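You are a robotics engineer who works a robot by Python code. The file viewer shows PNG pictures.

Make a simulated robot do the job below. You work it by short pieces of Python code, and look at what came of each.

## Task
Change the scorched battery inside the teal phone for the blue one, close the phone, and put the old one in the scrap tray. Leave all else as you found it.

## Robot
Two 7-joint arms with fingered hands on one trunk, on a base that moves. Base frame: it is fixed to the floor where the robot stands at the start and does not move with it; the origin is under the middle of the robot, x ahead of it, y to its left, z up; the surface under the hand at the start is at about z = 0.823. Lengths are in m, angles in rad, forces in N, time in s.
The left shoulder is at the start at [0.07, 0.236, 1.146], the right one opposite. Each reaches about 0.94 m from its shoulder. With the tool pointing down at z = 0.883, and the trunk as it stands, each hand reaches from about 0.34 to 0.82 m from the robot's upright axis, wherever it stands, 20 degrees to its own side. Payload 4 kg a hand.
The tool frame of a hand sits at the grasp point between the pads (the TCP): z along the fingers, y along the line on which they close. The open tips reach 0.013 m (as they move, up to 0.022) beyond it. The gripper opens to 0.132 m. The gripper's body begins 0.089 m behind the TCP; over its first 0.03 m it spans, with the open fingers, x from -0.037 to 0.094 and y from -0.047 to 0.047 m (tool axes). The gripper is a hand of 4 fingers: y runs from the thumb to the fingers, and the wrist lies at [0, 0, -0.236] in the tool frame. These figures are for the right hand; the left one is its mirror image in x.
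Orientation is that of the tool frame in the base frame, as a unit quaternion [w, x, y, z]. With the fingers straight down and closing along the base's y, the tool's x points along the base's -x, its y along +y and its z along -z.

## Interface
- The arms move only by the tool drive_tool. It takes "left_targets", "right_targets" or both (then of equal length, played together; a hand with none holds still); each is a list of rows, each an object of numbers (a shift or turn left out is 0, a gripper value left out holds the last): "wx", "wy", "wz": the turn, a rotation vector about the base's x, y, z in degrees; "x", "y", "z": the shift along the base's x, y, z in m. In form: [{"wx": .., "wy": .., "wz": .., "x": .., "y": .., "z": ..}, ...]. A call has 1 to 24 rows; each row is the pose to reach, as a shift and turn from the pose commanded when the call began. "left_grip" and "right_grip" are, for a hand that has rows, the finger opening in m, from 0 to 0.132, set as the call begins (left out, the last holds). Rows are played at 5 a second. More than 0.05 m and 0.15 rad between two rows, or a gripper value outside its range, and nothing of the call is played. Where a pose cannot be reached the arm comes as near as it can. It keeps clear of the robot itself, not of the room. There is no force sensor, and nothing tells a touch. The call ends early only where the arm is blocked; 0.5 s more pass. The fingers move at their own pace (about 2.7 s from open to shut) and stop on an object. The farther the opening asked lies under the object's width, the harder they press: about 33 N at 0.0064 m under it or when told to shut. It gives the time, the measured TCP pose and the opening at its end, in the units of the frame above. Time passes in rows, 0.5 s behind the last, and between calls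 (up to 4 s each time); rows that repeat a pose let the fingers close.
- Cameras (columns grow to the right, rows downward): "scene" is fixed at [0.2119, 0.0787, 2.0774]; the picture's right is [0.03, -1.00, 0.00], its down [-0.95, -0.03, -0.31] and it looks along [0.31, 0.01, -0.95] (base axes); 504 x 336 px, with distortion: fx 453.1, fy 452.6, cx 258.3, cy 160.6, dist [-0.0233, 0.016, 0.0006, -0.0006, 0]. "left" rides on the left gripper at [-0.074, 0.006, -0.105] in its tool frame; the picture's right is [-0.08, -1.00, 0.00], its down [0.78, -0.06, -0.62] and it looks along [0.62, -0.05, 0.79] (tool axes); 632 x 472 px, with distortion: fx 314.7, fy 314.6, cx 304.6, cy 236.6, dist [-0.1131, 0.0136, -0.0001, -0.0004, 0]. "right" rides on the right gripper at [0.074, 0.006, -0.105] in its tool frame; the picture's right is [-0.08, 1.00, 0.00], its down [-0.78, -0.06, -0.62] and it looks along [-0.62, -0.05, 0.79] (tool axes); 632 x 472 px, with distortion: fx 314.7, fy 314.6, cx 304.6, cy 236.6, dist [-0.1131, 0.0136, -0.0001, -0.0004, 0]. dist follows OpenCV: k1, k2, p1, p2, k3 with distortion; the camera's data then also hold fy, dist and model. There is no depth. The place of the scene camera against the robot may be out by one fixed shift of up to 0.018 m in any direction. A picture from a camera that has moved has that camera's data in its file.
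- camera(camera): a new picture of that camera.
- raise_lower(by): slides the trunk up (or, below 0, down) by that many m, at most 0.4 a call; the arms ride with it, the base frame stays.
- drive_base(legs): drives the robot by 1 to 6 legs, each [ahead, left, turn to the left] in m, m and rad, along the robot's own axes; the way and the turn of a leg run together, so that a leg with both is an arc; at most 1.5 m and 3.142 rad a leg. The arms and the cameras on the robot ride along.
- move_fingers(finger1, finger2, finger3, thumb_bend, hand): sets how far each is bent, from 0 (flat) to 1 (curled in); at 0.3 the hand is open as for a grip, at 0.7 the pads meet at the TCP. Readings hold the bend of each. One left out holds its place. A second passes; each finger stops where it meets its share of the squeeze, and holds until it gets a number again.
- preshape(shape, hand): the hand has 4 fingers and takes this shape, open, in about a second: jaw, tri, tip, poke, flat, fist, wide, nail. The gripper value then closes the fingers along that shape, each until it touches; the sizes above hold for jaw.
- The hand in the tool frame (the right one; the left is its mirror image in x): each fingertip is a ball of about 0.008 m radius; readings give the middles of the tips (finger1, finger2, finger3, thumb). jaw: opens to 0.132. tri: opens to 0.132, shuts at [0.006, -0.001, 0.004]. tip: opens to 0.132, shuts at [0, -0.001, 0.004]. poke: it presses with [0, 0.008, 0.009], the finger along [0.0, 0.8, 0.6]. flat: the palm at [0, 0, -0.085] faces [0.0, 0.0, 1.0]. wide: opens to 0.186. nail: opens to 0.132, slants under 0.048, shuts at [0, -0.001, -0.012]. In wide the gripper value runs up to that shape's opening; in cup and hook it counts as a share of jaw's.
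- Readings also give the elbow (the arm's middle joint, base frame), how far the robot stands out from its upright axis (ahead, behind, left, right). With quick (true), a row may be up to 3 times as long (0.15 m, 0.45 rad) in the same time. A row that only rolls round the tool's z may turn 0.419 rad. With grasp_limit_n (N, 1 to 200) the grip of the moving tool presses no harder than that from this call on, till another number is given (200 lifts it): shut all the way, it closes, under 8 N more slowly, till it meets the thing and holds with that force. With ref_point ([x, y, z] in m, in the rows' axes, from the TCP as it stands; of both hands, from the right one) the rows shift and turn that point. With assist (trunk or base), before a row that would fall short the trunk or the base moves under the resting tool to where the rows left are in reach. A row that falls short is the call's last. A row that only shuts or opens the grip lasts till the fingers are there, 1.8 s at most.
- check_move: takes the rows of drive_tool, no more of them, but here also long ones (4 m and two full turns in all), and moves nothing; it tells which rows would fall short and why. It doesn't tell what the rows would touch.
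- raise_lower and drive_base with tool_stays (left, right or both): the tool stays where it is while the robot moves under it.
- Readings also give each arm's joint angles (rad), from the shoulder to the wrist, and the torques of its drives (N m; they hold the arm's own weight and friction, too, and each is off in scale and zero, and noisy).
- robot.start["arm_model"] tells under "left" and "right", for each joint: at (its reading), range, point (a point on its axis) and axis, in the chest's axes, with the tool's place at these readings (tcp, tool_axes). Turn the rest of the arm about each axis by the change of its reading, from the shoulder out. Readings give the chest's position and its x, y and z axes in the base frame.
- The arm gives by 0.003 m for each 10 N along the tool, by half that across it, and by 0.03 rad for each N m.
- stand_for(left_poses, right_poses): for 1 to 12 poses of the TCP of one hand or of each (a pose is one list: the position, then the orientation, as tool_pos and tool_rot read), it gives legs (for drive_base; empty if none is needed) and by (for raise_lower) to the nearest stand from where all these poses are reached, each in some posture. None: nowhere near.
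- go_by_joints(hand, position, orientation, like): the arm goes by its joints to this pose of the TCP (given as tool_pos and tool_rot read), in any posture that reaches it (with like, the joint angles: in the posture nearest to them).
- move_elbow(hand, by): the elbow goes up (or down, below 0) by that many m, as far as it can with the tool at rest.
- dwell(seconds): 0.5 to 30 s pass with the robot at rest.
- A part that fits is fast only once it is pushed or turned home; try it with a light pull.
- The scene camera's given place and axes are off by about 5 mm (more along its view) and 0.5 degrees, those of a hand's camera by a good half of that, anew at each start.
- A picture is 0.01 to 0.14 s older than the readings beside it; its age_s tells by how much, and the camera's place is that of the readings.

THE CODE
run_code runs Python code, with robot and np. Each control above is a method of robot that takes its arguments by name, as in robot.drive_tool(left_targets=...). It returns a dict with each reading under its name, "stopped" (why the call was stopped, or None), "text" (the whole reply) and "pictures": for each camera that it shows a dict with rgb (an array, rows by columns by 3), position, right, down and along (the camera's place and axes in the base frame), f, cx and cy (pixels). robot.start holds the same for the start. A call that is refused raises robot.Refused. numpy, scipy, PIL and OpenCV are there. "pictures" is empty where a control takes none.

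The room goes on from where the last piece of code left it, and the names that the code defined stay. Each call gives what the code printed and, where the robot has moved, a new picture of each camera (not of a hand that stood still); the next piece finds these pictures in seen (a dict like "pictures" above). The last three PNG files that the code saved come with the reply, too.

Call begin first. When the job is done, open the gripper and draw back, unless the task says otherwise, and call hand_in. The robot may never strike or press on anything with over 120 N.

Request:
begin()

```text
The code runs in /workdir/runs/start0.
time: 0.0
left_tool_pos: [0.5547, 0.3588, 1.0126]
left_tool_rot: [0.0, 0.0, 1.0, -0.001]
left_finger_gap: 0.132
left_shape: jaw
left_bend: [0.3, 0.3, 0.3, 0.3]
left_fingertips: [[-0.0232, 0.0735, 0.0054], [0.0004, 0.0742, 0.0045], [0.0237, 0.0739, 0.005], [0.0005, -0.0769, 0.0041]]
left_joint angles: [2.374, 0.744, -2.299, 1.552, -1.463, 0.559, -2.515]
left_joint torques: [14.29, -4.82, 8.71, -2.42, -0.01, -0.16, -0.35]
left_elbow: [0.272, 0.4515, 1.3258]
right_tool_pos: [0.6093, -0.1161, 1.0471]
right_tool_rot: [0.0, 0.0, 1.0, -0.001]
right_finger_gap: 0.1317
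right_shape: jaw
right_bend: [0.3, 0.3, 0.3, 0.3]
right_fingertips: [[0.0224, 0.0741, 0.0057], [-0.0001, 0.0735, 0.0055], [-0.0232, 0.0744, 0.0054], [0.0004, -0.0746, 0.0032]]
right_joint angles: [2.229, 0.187, -2.11, 1.215, -1.461, 0.733, 0.89]
right_joint torques: [22.04, 0.92, 7.74, -6.3, 0.26, -0.21, -0.01]
right_elbow: [0.3537, -0.2747, 1.3452]
trunk travel left (down, up): [-0.625, 0.315]
robot x, y, heading: [-0.0008, 0.0017, -0.002]
stands out: [0.664, 0.288, 0.539, 0.356]
chest position: [0.0045, 0.0015, 1.1457]
chest axes: [[1.0, 0.0, -0.004], [0.0, 1.0, -0.001], [0.004, 0.001, 1.0]]
at 0 s; pictures: scene, right, left
```

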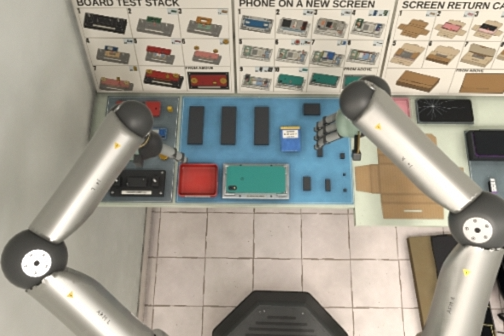

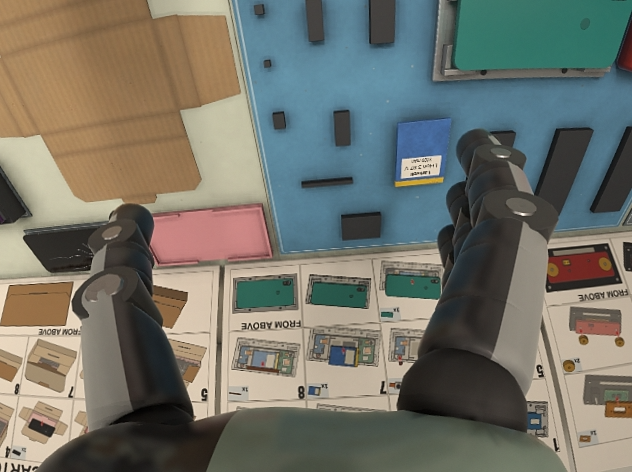

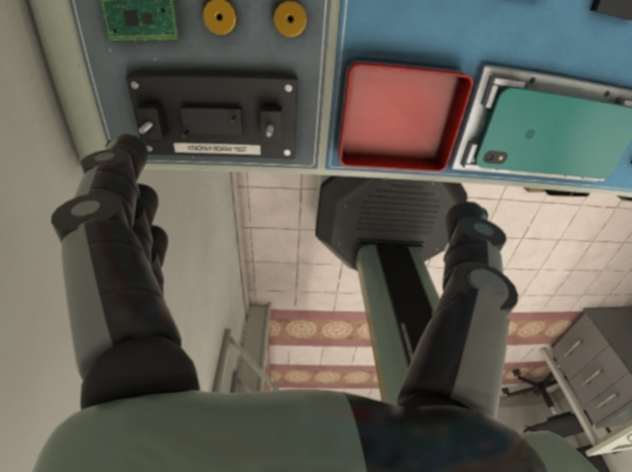

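```python
from PIL import Image
import cv2, json
print(robot.start.keys())
for k,v in robot.start['pictures'].items():
    print(k, {a:(b if a!='rgb' else b.shape) for a,b in v.items()})
def up(img, box=None, s=4, name='a.png'):
    im=Image.fromarray(img)
    if box: im=im.crop(box)
    im=im.resize((int(im.width*s),int(im.height*s)),Image.BICUBIC)
    im.save(name)
P=robot.start['pictures']
up(P['scene']['rgb'],(90,0,420,230),4,'a.png')
up(P['right']['rgb'],(200,230,560,440),4,'b.png')
up(P['left']['rgb'],(320,40,632,220),4,'c.png')
print(robot.start['arm_model'])
```

```text
dict_keys(['stopped', 'text', 'time', 'left_tool_pos', 'left_tool_rot', 'left_finger_gap', 'left_shape', 'left_bend', 'left_fingertips', 'left_joint angles', 'left_joint torques', 'left_elbow', 'right_tool_pos', 'right_tool_rot', 'right_finger_gap', 'right_shape', 'right_bend', 'right_fingertips', 'right_joint angles', 'right_joint torques', 'right_elbow', 'trunk travel left (down, up)', 'robot x, y, heading', 'stands out', 'chest position', 'chest axes', 'pictures', 'arm_model'])
scene {'position': array([0.2119, 0.0787, 2.0774]), 'right': array([ 0.0331, -0.9995,  0.    ]), 'down': array([-0.9511, -0.0315, -0.3073]), 'along': array([ 0.3071,  0.0102, -0.9516]), 'f': 453.1, 'cx': 258.3, 'cy': 160.6, 'fy': 452.6, 'dist': array([-0.0233,  0.016 ,  0.0006, -0.0006,  0.    ]), 'model': 'radial', 'age_s': 0.072, 'rgb': (336, 504, 3)}
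right {'position': array([ 0.5348, -0.1105,  1.1515]), 'right': array([ 0.0772,  0.997 , -0.0018]), 'down': array([ 0.7852, -0.0598,  0.6164]), 'along': array([ 0.6145, -0.049 , -0.7874]), 'f': 314.7, 'cx': 304.6, 'cy': 236.6, 'fy': 314.6, 'dist': array([-1.131e-01,  1.360e-02, -1.000e-04, -4.000e-04,  0.000e+00]), 'model': 'radial', 'age_s': 0.078, 'rgb': (472, 632, 3)}
left {'position': array([0.629 , 0.3641, 1.1188]), 'right': array([ 7.76e-02, -9.97e-01,  6.00e-04]), 'down': array([-0.7845, -0.0607,  0.6171]), 'along': array([-0.6152, -0.0483, -0.7869]), 'f': 314.7, 'cx': 304.6, 'cy': 236.6, 'fy': 314.6, 'dist': array([-1.131e-01,  1.360e-02, -1.000e-04, -4.000e-04,  0.000e+00]), 'model': 'radial', 'age_s': 0.073, 'rgb': (472, 632, 3)}
{'left': {'at': [2.37347, 0.74351, -2.2986, 1.55212, -1.46276, 0.55816, -2.51484], 'range': [[-1.15192, 2.96706], [-0.40143, 2.56563], [-2.56563, 2.56563], [0.03491, 2.51327], [-1.46608, 1.46608], [-2.00713, 2.00713], [-3.00197, 3.00197]], 'point': [[0.0655, 0.1611, 0.0007], [0.0655, 0.2343, 0.0008], [0.1186, 0.3048, 0.0562], [0.2685, 0.452, 0.1826], [0.5191, 0.3231, 0.1752], [0.5439, 0.3569, 0.1089], [0.5443, 0.3569, 0.0539]], 'axis': [[0.0, -1.0, -0.001], [-0.7219, -0.0007, 0.692], [-0.5094, -0.6763, -0.5321], [0.2275, 0.4905, -0.8412], [-0.4939, -0.6864, -0.5338], [-0.8098, 0.5867, -0.0051], [-0.0071, -0.001, 1.0]], 'slides': [False, False, False, False, False, False, False], 'tcp': [0.5456, 0.3571, -0.1275], 'tool_axes': [[-1.0, 0.0001, -0.0071], [0.0001, 1.0, 0.001], [0.0071, 0.001, -1.0]]}, 'right': {'at': [2.22931, 0.18658, -2.11028, 1.21492, -1.46049, 0.73339, 0.88977], 'range': [[-1.15192, 2.96706], [-0.40143, 2.56563], [-2.56563, 2.56563], [0.03491, 2.51327], [-1.46608, 1.46608], [-2.00713, 2.00713], [-3.00197, 3.00197]], 'point':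 [[0.0655, -0.1634, 0.0004], [0.0655, -0.2367, 0.0003], [0.1462, -0.2561, 0.0633], [0.3485, -0.2749, 0.2006], [0.558, -0.0863, 0.2003], [0.5992, -0.1193, 0.1422], [0.5996, -0.1193, 0.0872]], 'axis': [[0.0, -1.0, -0.001], [0.6151, 0.0008, -0.7885], [0.7748, -0.1862, 0.6042], [-0.4526, 0.504, 0.7356], [0.5724, -0.4684, 0.673], [0.6298, 0.7767, 0.0049], [0.0069, 0.0007, -1.0]], 'slides': [False, False, False, False, False, False, False], 'tcp': [0.6008, -0.1191, -0.0941], 'tool_axes': [[-1.0, 0.0004, -0.0069], [0.0004, 1.0, 0.0007], [0.0069, 0.0007, -1.0]]}}
at 0 s; pictures: a.png, b.png, c.png
```

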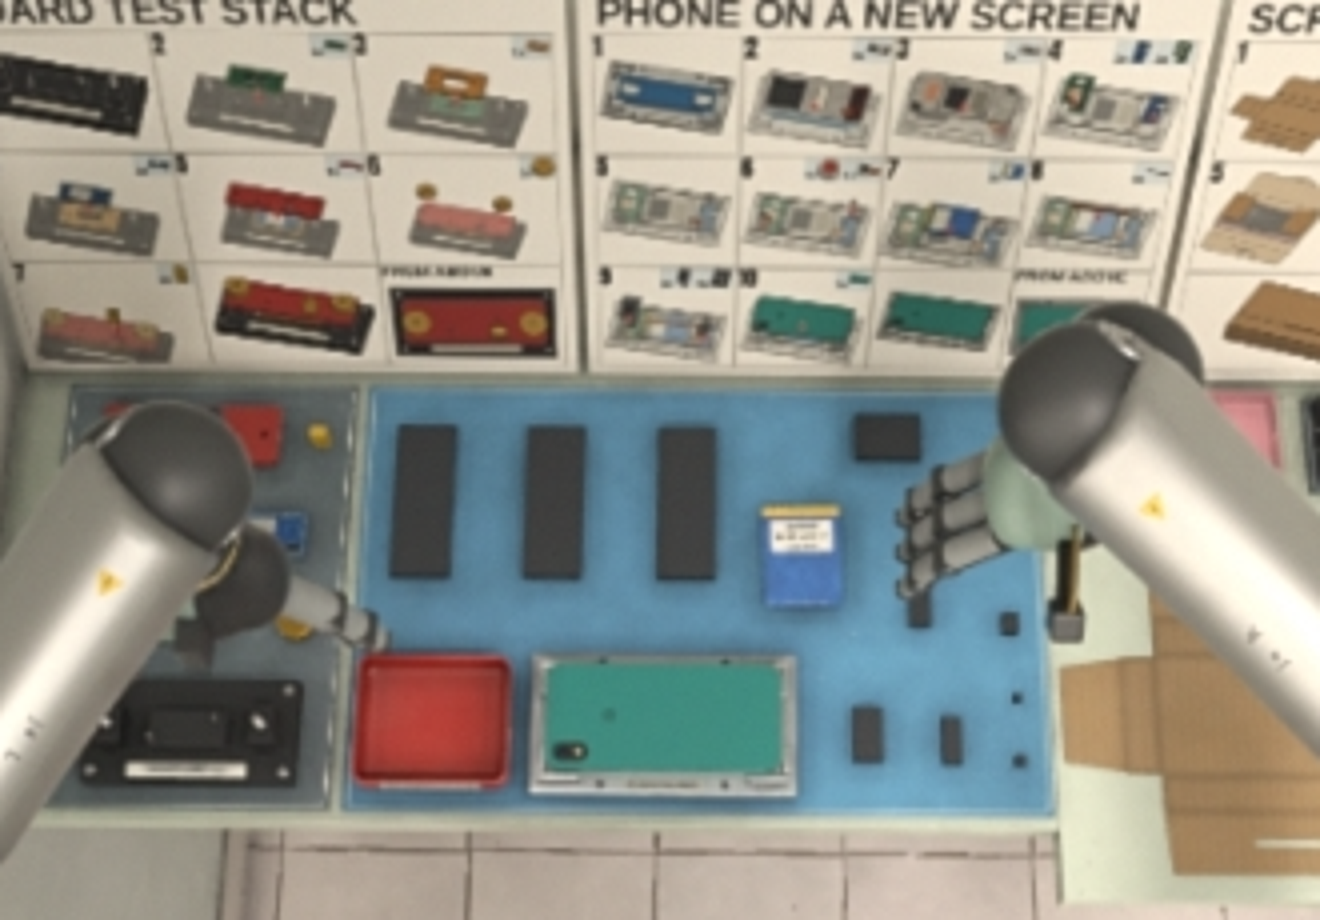

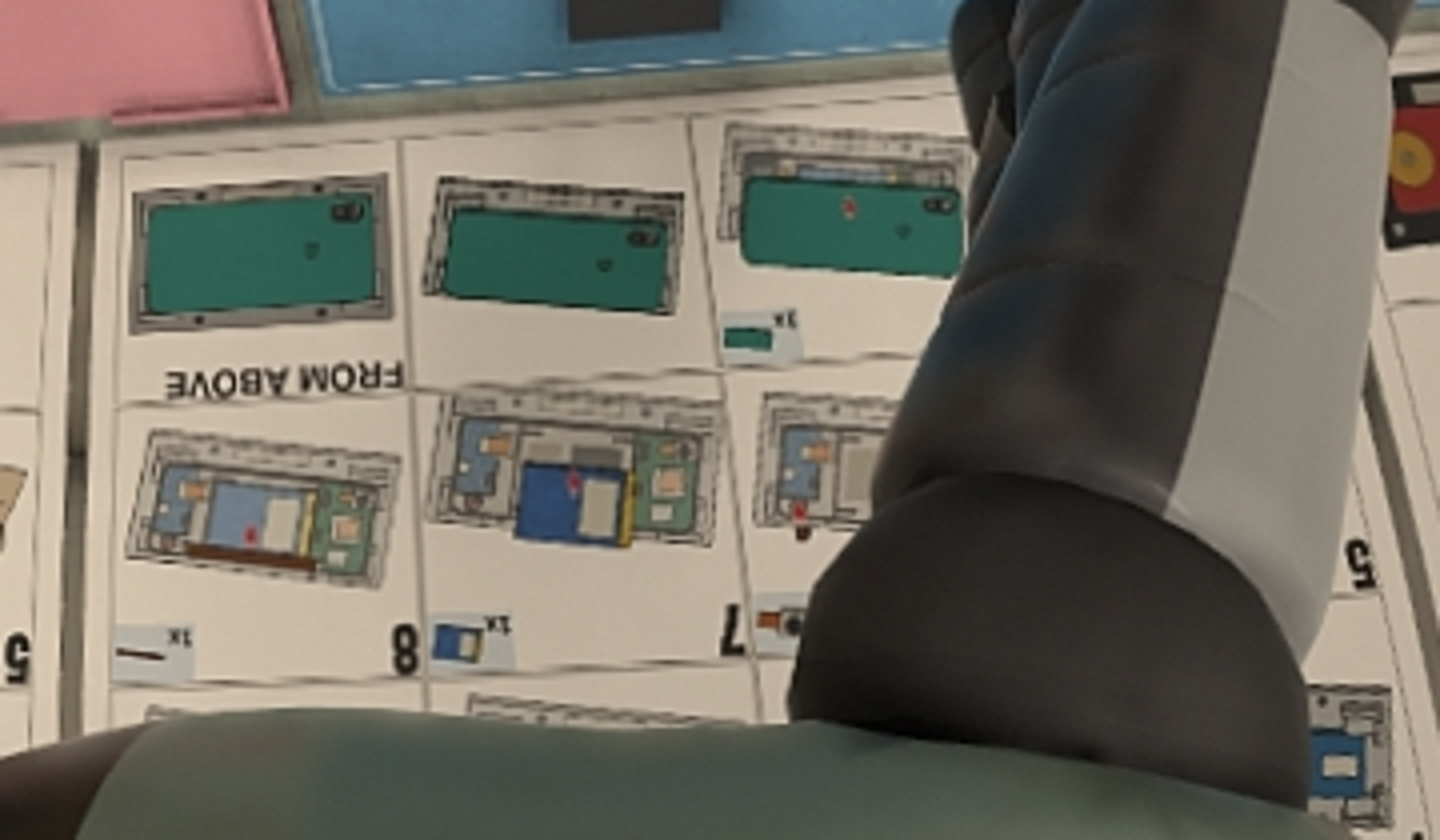

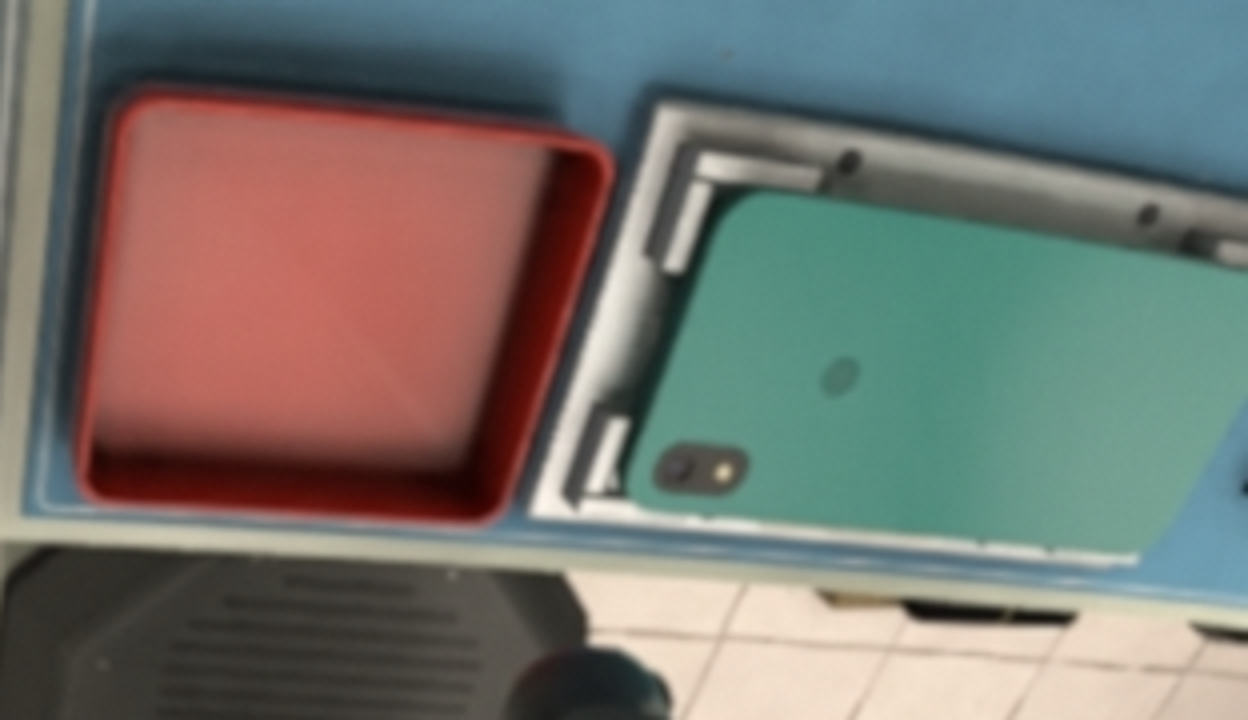

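```python
from scipy.spatial.transform import Rotation as Rot
def K(p): return np.array([[p['f'],0,p['cx']],[0,p.get('fy',p['f']),p['cy']],[0,0,1.]])
def Rc(p):
    R=np.array([p['right'],p['down'],p['along']])
    u,s,vt=np.linalg.svd(R); return u@vt
def ray(p,uv):
    n=cv2.undistortPointsIter(np.array(uv,float).reshape(-1,1,2),K(p),np.array(p['dist']),None,None,(cv2.TERM_CRITERIA_COUNT|cv2.TERM_CRITERIA_EPS,50,1e-9)).reshape(-1,2)
    d=np.c_[n,np.ones(len(n))]@Rc(p)
    return d/np.linalg.norm(d,axis=1,keepdims=True)
def onz(p,uv,z):
    d=ray(p,uv); t=(z-p['position'][2])/d[:,2]
    return (p['position']+d*t[:,None]).squeeze()
def proj(p,X):
    X=np.array(X,float).reshape(-1,3)
    c=(X-p['position'])@Rc(p).T
    x=c[:,0]/c[:,2]; y=c[:,1]/c[:,2]; k1,k2,p1,p2,k3=p['dist']; r2=x*x+y*y
    f=1+k1*r2+k2*r2**2+k3*r2**3
    xd=x*f+2*p1*x*y+p2*(r2+2*x*x); yd=y*f+p1*(r2+2*y*y)+2*p2*x*y
    return np.c_[p['f']*xd+p['cx'],p.get('fy',p['f'])*yd+p['cy']].squeeze()
def tri(obs):
    A=np.zeros((3,3));b=np.zeros(3)
    for p,uv in obs:
        d=ray(p,uv)[0]; M=np.eye(3)-np.outer(d,d); A+=M; b+=M@p['position']
    X=np.linalg.solve(A,b)
    return X,[np.round(proj(p,X)-np.array(uv),1) for p,uv in obs]
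np.set_printoptions(precision=4,suppress=True,linewidth=150)
S=P['scene']
def s4(u,v): return (90+(u+.5)/4-.5,(v+.5)/4-.5)
for n,(u,v) in dict(phoneTL=(548,662),phoneTR=(783,662),phoneBL=(545,770),phoneBR=(783,772),batt=(801,556),tray=(433,720),wall=(700,375),foam1=(423,500),foam2=(554,502),foam3=(686,503),edge=(700,828)).items():
    print(n,onz(S,s4(u,v),0.83))
print(tri([(S,s4(801,510)),(P['right'],(419,182))]))
print(tri([(S,s4(609,715)),(P['right'],(585,23)),(P['left'],(530,134))]))
```

```text
phoneTL [0.5977 0.1829 0.83  ]
phoneTR [0.6033 0.0135 0.83  ]
phoneBL [0.5177 0.1806 0.83  ]
phoneBR [0.5218 0.0123 0.83  ]
batt [0.6855 0.0015 0.83  ]
tray [0.5517 0.2626 0.83  ]
wall [0.8301 0.0799 0.83  ]
foam1 [0.7207 0.2826 0.83  ]
foam2 [0.7223 0.1852 0.83  ]
foam3 [0.7247 0.0873 0.83  ]
edge [0.4795 0.0698 0.83  ]
(array([0.714 , 0.0038, 0.84  ]), [array([-0.4,  1.2]), array([-1. ,  3.2])])
(array([0.5525, 0.1405, 0.8428]), [array([-1.4,  1.1]), array([-3.1,  3. ]), array([3.5, 0.5])])
at 0 s; pictures: none, as the robot has not moved
```

```python
st={'r':robot.start}
def q2R(q): return Rot.from_quat([q[1],q[2],q[3],q[0]])
def R2q(R):
    q=R.as_quat(); return [q[3],q[0],q[1],q[2]]
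def pose(h,r=None):
    r=r or st['r']; return np.array(r[h+'_tool_pos'],float),q2R(r[h+'_tool_rot'])
DOWN=Rot.from_matrix(np.array([[-1,0,0],[0,1,0],[0,0,-1.]]))
def Rz(d): return Rot.from_euler('z',d,degrees=True)
def Ry(d): return Rot.from_euler('y',d,degrees=True)
def Rx(d): return Rot.from_euler('x',d,degrees=True)
def mkrows(dp,rv,step=0.03,astep=0.12,n=None):
    dp=np.array(dp,float); rv=np.array(rv,float)
    if n is None: n=max(1,int(np.ceil(max(np.linalg.norm(dp)/step,np.linalg.norm(rv)/astep))))
    rows=[]
    for i in range(1,n+1):
        a=dp*i/n; w=np.degrees(rv)*i/n
        rows.append(dict(x=float(a[0]),y=float(a[1]),z=float(a[2]),wx=float(w[0]),wy=float(w[1]),wz=float(w[2])))
    return rows
def rep(h,r=None):
    r=r or st['r']; p,R=pose(h,r)
    print(h,'pos',p,'rv(deg, from DOWN)',np.round((R*DOWN.inv()).as_rotvec(degrees=True),2),'gap',r[h+'_finger_gap'],'stopped',r['stopped'])
def call(f,**k):
    r=getattr(robot,f)(**k); 
    if 'right_tool_pos' in r: st['r']=r
    if r.get('stopped'): print('STOPPED:',r['stopped'])
    return r
def rel(h,dp=(0,0,0),rv=(0,0,0),grip=None,step=0.03,astep=0.12,n=None,hold=0,**k):
    dp=np.array(dp,float); rv=np.array(rv,float)
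    N=n or max(1,int(np.ceil(max(np.linalg.norm(dp)/step,np.linalg.norm(rv)/astep))))
    parts=int(np.ceil((N+hold)/24))
    for j in range(parts):
        rows=mkrows(dp/parts,rv/parts,n=int(np.ceil(N/parts)))
        if j==parts-1: rows=(rows+[rows[-1]]*hold)[:24]
        a={h+'_targets':rows}; a.update(k)
        if grip is not None: a[h+'_grip']=grip
        r=call('drive_tool',**a)
        if r['stopped']: break
    return r
def goto(h,p=None,R=None,grip=None,fix=0,quiet=False,**k):
    p0,R0=pose(h)
    p=p0 if p is None else np.array(p,float); R=R0 if R is None else R
    r=rel(h,p-p0,(R*R0.inv()).as_rotvec(),grip=grip,**k)
    for i in range(fix):
        if r['stopped']: break
        p0,R0=pose(h)
        if np.linalg.norm(p-p0)<0.0004 and (R*R0.inv()).magnitude()<0.003: break
        r=rel(h,p-p0,(R*R0.inv()).as_rotvec())
    if not quiet: rep(h)
    return r
def chk(h,p,R):
    p0,R0=pose(h)
    r=robot.check_move(**{h+'_targets':mkrows(np.array(p)-p0,(R*R0.inv()).as_rotvec(),step=0.05,astep=0.15)[:24]})
    print(r['text']); return r
def cam(c):
    r=robot.camera(camera=c); return r['pictures'][c]
chk('right',(0.62,-0.03,1.03),Ry(-25)*DOWN)
r=goto('right',(0.62,-0.03,1.03),Ry(-25)*DOWN)
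print(r['text'])
pp=cam('right'); up(pp['rgb'][::-1,::-1].copy(),None,2.5,'a.png')
```

```text
every row is in reach
right fingertips at the last pose, as now bent (base frame): [[0.6, 0.042, 1.016], [0.62, 0.042, 1.026], [0.641, 0.042, 1.035], [0.62, -0.107, 1.026]]
right pos [ 0.6179 -0.0301  1.0297] rv(deg, from DOWN) [ -0.23 -24.96   0.23] gap 0.1317 stopped None
time: 1.3
left_tool_pos: [0.5547, 0.3591, 1.0124]
left_tool_rot: [-0.001, 0.0, 1.0, -0.001]
left_finger_gap: 0.132
left_shape: jaw
left_bend: [0.3, 0.3, 0.3, 0.3]
left_fingertips: [[-0.0232, 0.0735, 0.0054], [0.0004, 0.0742, 0.0045], [0.0237, 0.0739, 0.005], [0.0005, -0.0769, 0.0041]]
left_joint angles: [2.372, 0.742, -2.299, 1.55, -1.463, 0.56, -2.517]
left_joint torques: [14.43, -5.37, 9.13, -2.55, 0.02, -0.1, -0.34]
left_elbow: [0.272, 0.4515, 1.3258]
right_tool_pos: [0.6179, -0.0301, 1.0297]
right_tool_rot: [0.216, -0.002, 0.976, -0.002]
right_finger_gap: 0.1317
right_shape: jaw
right_bend: [0.3, 0.3, 0.3, 0.3]
right_fingertips: [[0.0224, 0.0741, 0.0057], [-0.0001, 0.0735, 0.0055], [-0.0232, 0.0744, 0.0054], [0.0004, -0.0746, 0.0032]]
right_joint angles: [2.283, 0.197, -2.021, 1.651, -1.157, 0.234, 1.436]
right_joint torques: [19.55, 2.24, 7.93, -5.86, 0.5, -0.74, -0.04]
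right_elbow: [0.3409, -0.2749, 1.3645]
right joints allow a turn about the tool's z of: [1.571, -4.712]
trunk travel left (down, up): [-0.625, 0.315]
robot x, y, heading: [-0.0008, 0.0017, -0.002]
stands out: [0.654, 0.288, 0.539, 0.346]
chest position: [0.004, 0.002, 1.146]
chest axes: [[1.0, 0.0, -0.0035], [0.0, 1.0, -0.0015], [0.0035, 0.0015, 1.0]]
at 1 s; pictures: scene, right, a.png
```

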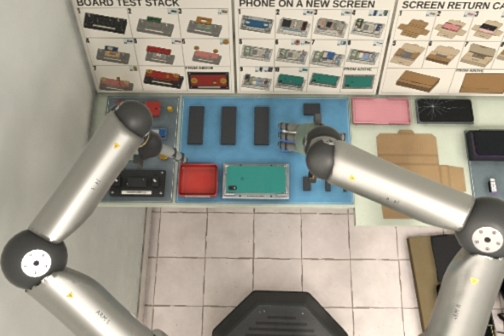

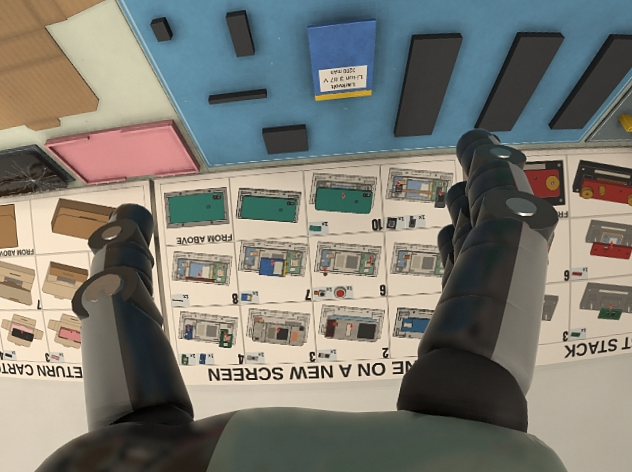

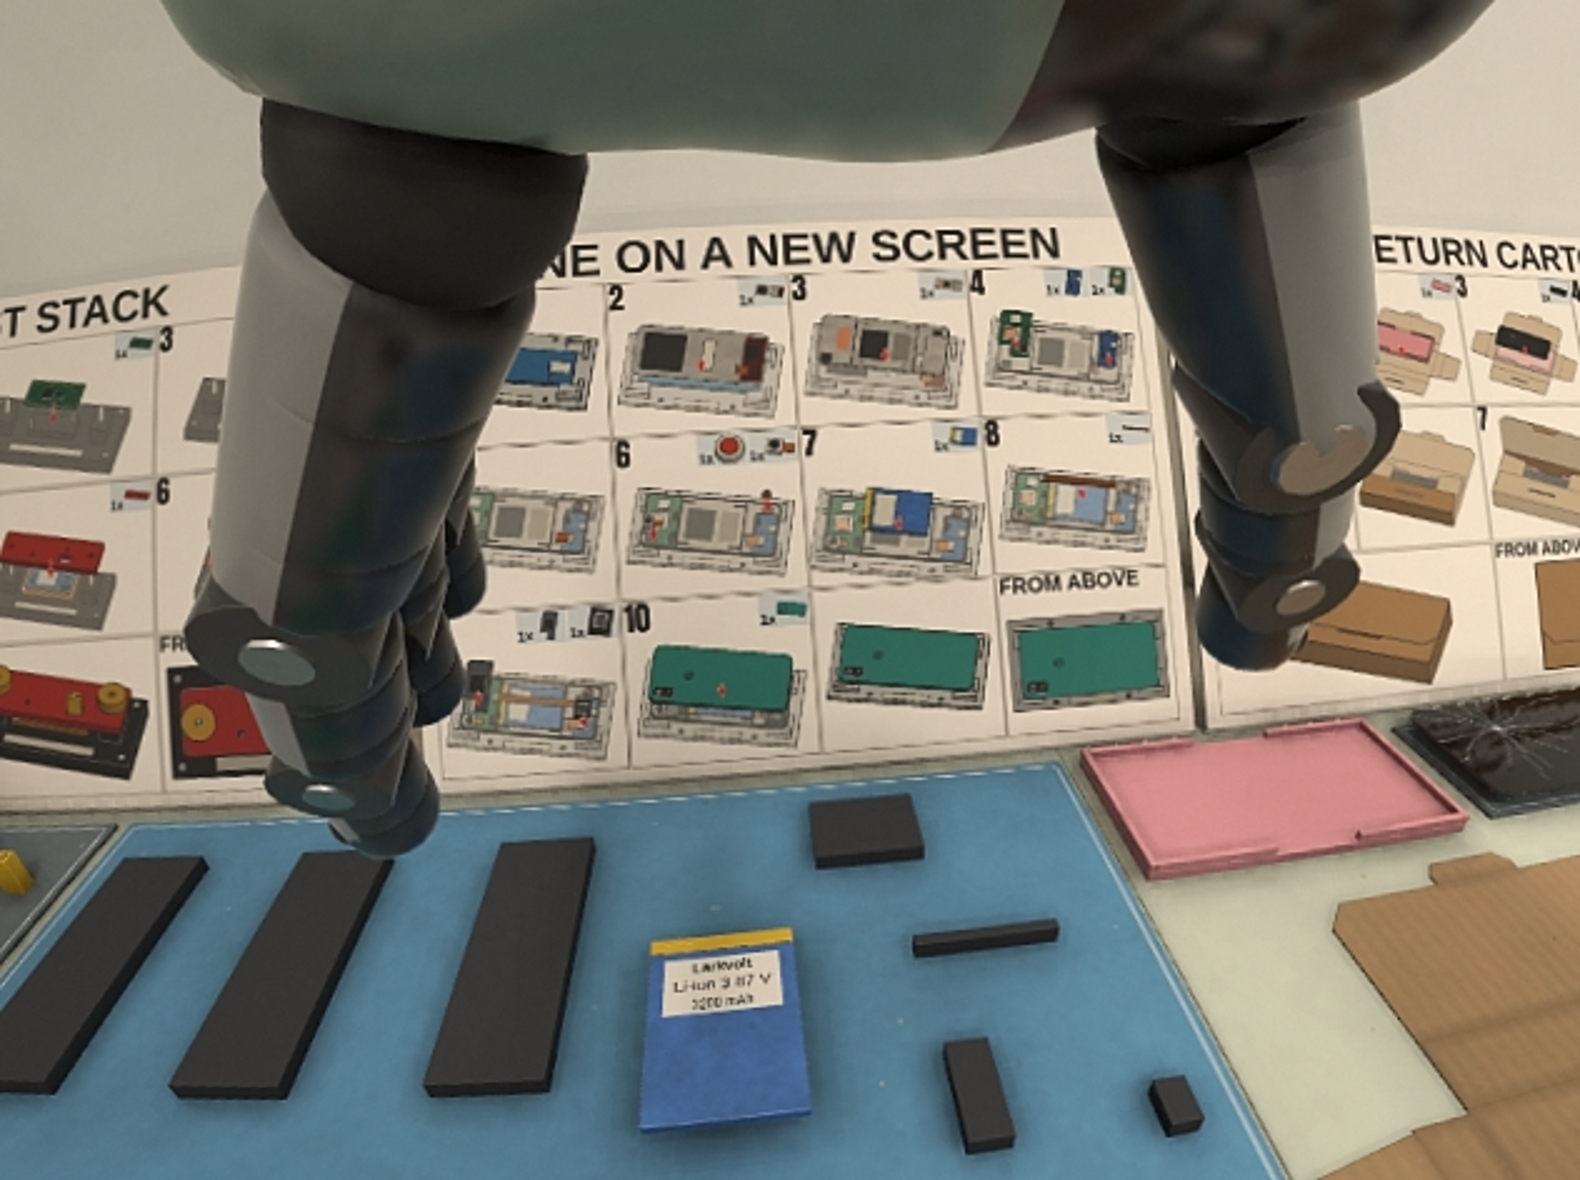

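```python
print(tri([(pp,(632-1-(1003+.5)/2.5+.5,472-1-(577+.5)/2.5+.5)),(P['right'],(200+403/4,230+397/4))]))
chk('right',(0.74,-0.03,0.95),Ry(-35)*DOWN)
```

```text
(array([ 0.8768, -0.1431,  0.9065]), [array([0.5, 0.6]), array([-0.5, -0.7])])
every row is in reach
right fingertips at the last pose, as now bent (base frame): [[0.725, 0.042, 0.934], [0.743, 0.042, 0.947], [0.762, 0.042, 0.96], [0.743, -0.107, 0.947]]
at 1 s; pictures: scene
```

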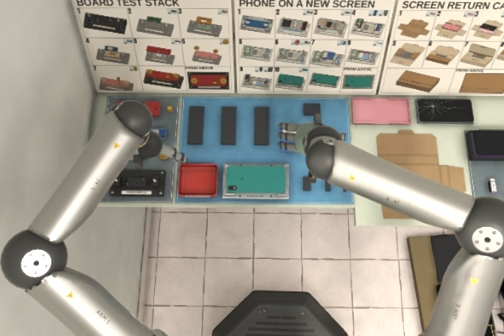

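```python
r=goto('right',(0.785,-0.10,0.935),Ry(-30)*DOWN)
p1=cam('right'); up(p1['rgb'][::-1,::-1].copy(),(150,130,520,400),4,'a.png')
r=goto('right',(0.785,0.06,0.935),Ry(-30)*DOWN)
p2=cam('right'); up(p2['rgb'][::-1,::-1].copy(),(150,130,520,400),4,'b.png')
```

```text
right pos [ 0.7853 -0.1016  0.9368] rv(deg, from DOWN) [  0.46 -29.91  -0.12] gap 0.1317 stopped None
right pos [0.7845 0.0589 0.9351] rv(deg, from DOWN) [ -0.23 -30.27   0.  ] gap 0.1317 stopped None
at 6 s; pictures: scene, right, a.png, b.png
```

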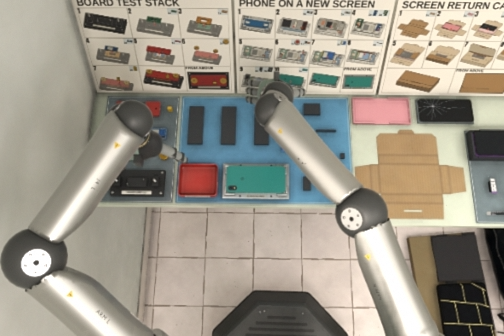

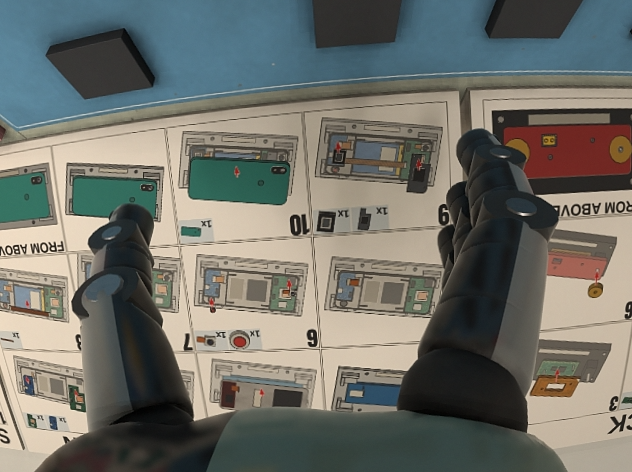

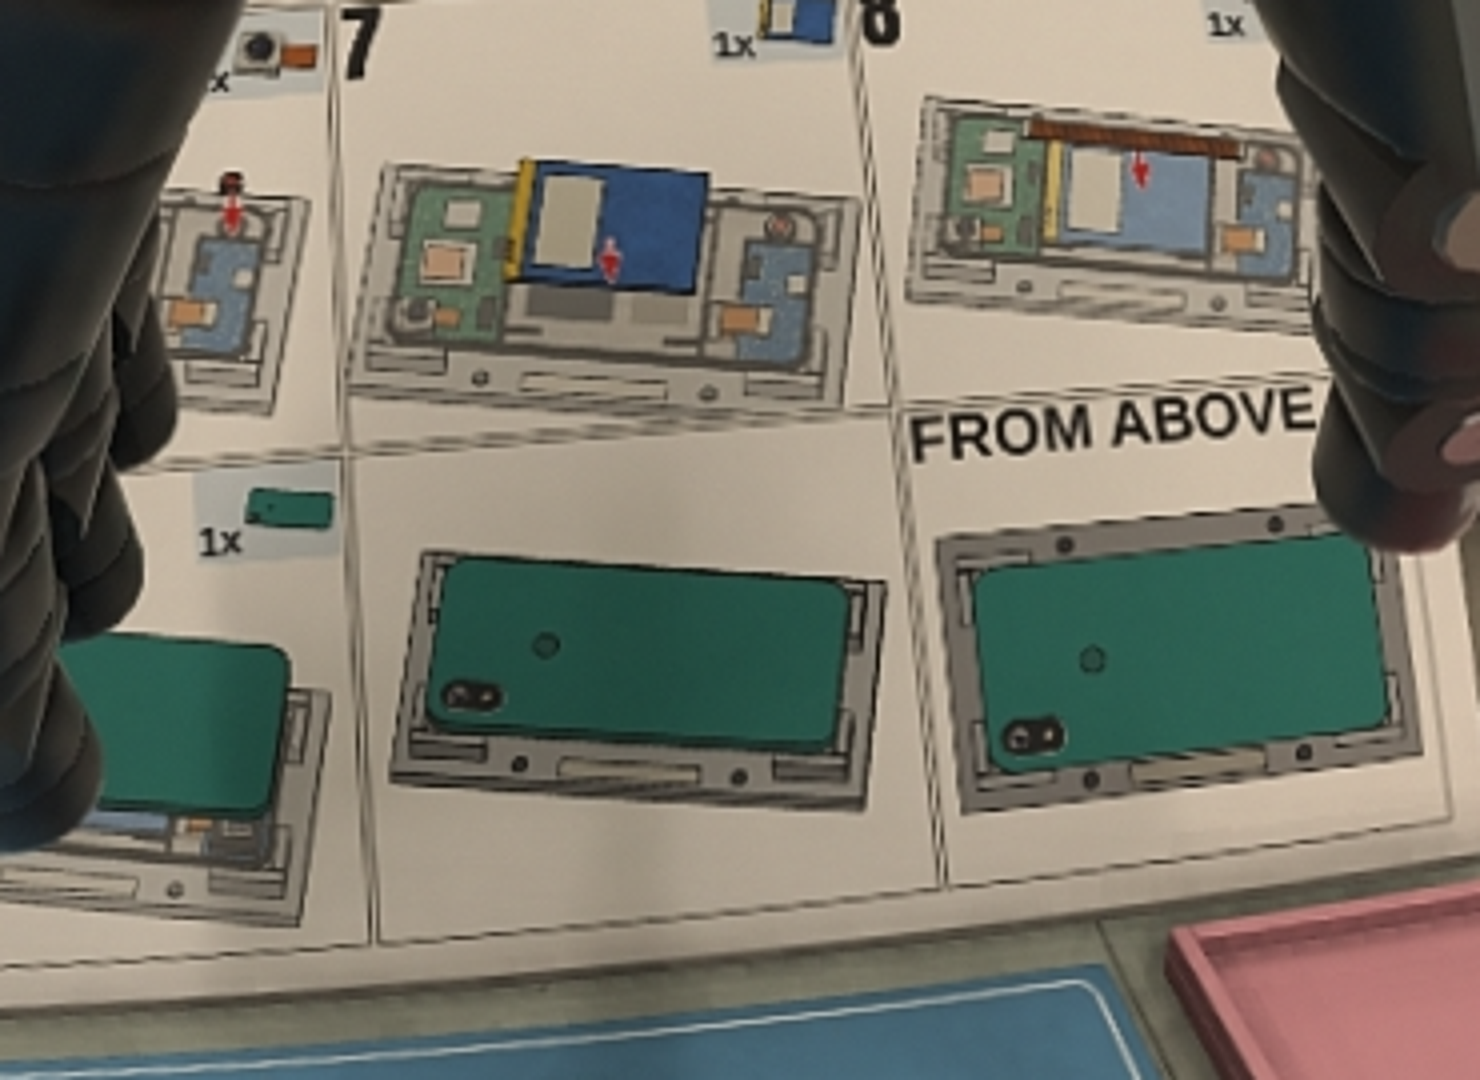

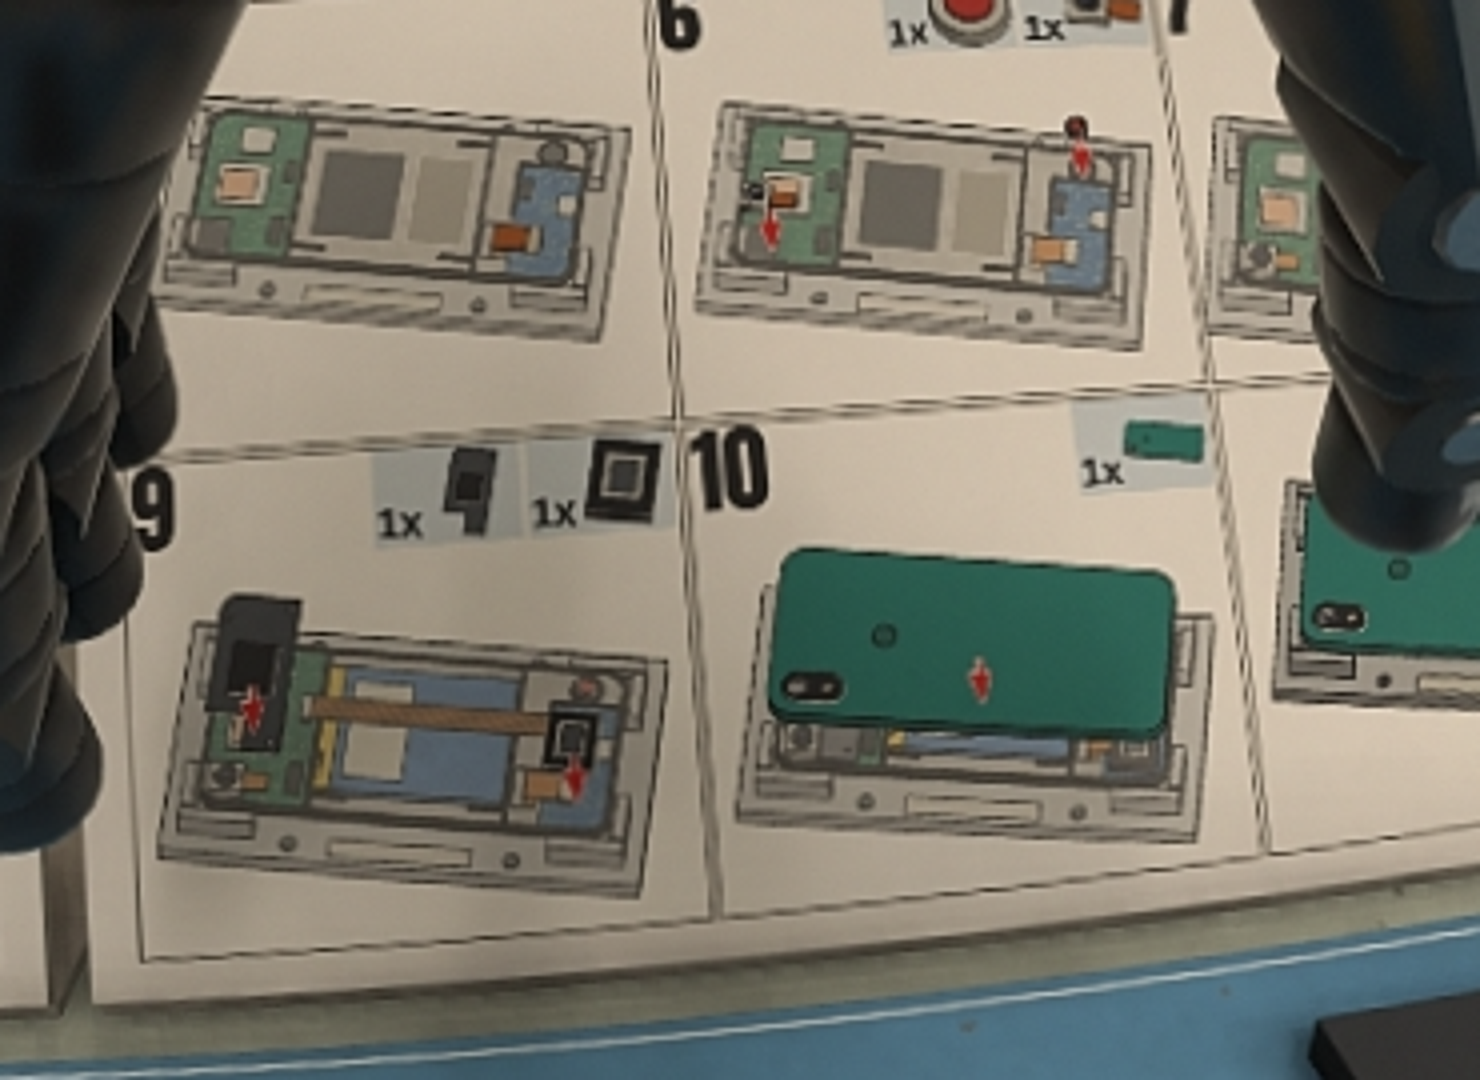

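```python
V={}
r=goto('right',(0.70,0.06,0.97),Ry(-10)*DOWN)
r=goto('right',(0.535,0.09,0.91),DOWN)
V['a']=cam('right'); up(V['a']['rgb'][::-1,::-1].copy(),None,2.5,'a.png')
chk('right',(0.47,0.09,0.92),Ry(30)*DOWN)
```

```text
right pos [0.7028 0.0582 0.9679] rv(deg, from DOWN) [  2.3  -12.29   0.11] gap 0.1317 stopped None
right pos [0.5323 0.091  0.9097] rv(deg, from DOWN) [0.11 0.11 0.11] gap 0.1317 stopped None
every row is in reach
right fingertips at the last pose, as now bent (base frame): [[0.449, 0.163, 0.927], [0.469, 0.163, 0.915], [0.489, 0.163, 0.904], [0.469, 0.014, 0.916]]
at 12 s; pictures: scene, right, a.png
```

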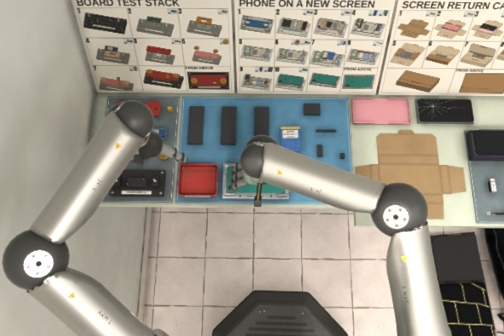

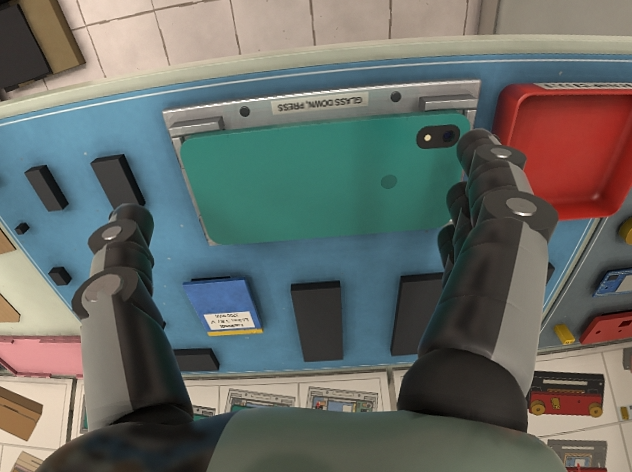

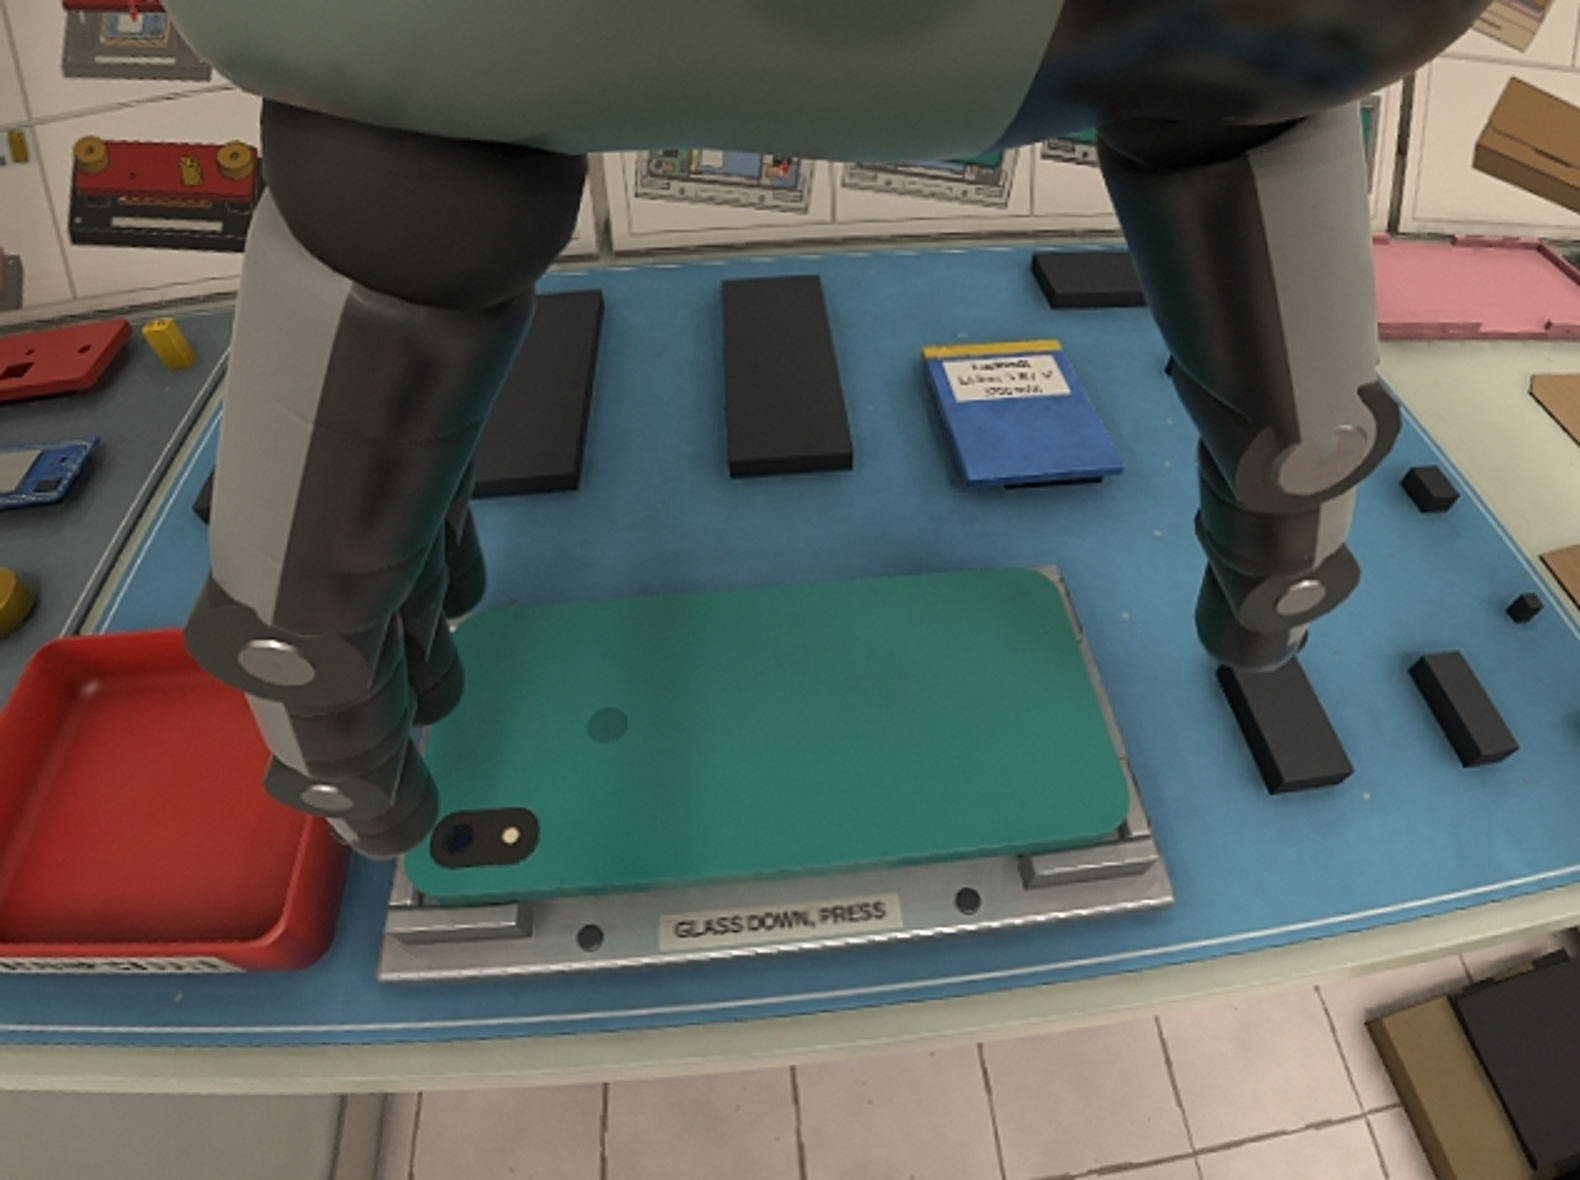

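```python
def show(p,box=None,s=2.5,name='a.png',flip=True):
    im=p['rgb'][::-1,::-1].copy() if flip else p['rgb']
    up(im,box,s,name)
r=goto('right',(0.46,0.09,0.885),Ry(-30)*DOWN)
V['b']=cam('right'); show(V['b'],(130,200,530,400),4,'a.png')
r=goto('right',(0.44,0.19,0.885),Ry(-30)*DOWN)
V['c']=cam('right'); show(V['c'],(130,200,530,400),4,'b.png')
```

```text
right pos [0.4606 0.0902 0.8851] rv(deg, from DOWN) [ -0.12 -29.91   0.12] gap 0.1317 stopped None
right pos [0.4418 0.1823 0.8844] rv(deg, from DOWN) [  0.12 -30.13  -0.12] gap 0.1317 stopped None
at 15 s; pictures: scene, right, a.png, b.png
```

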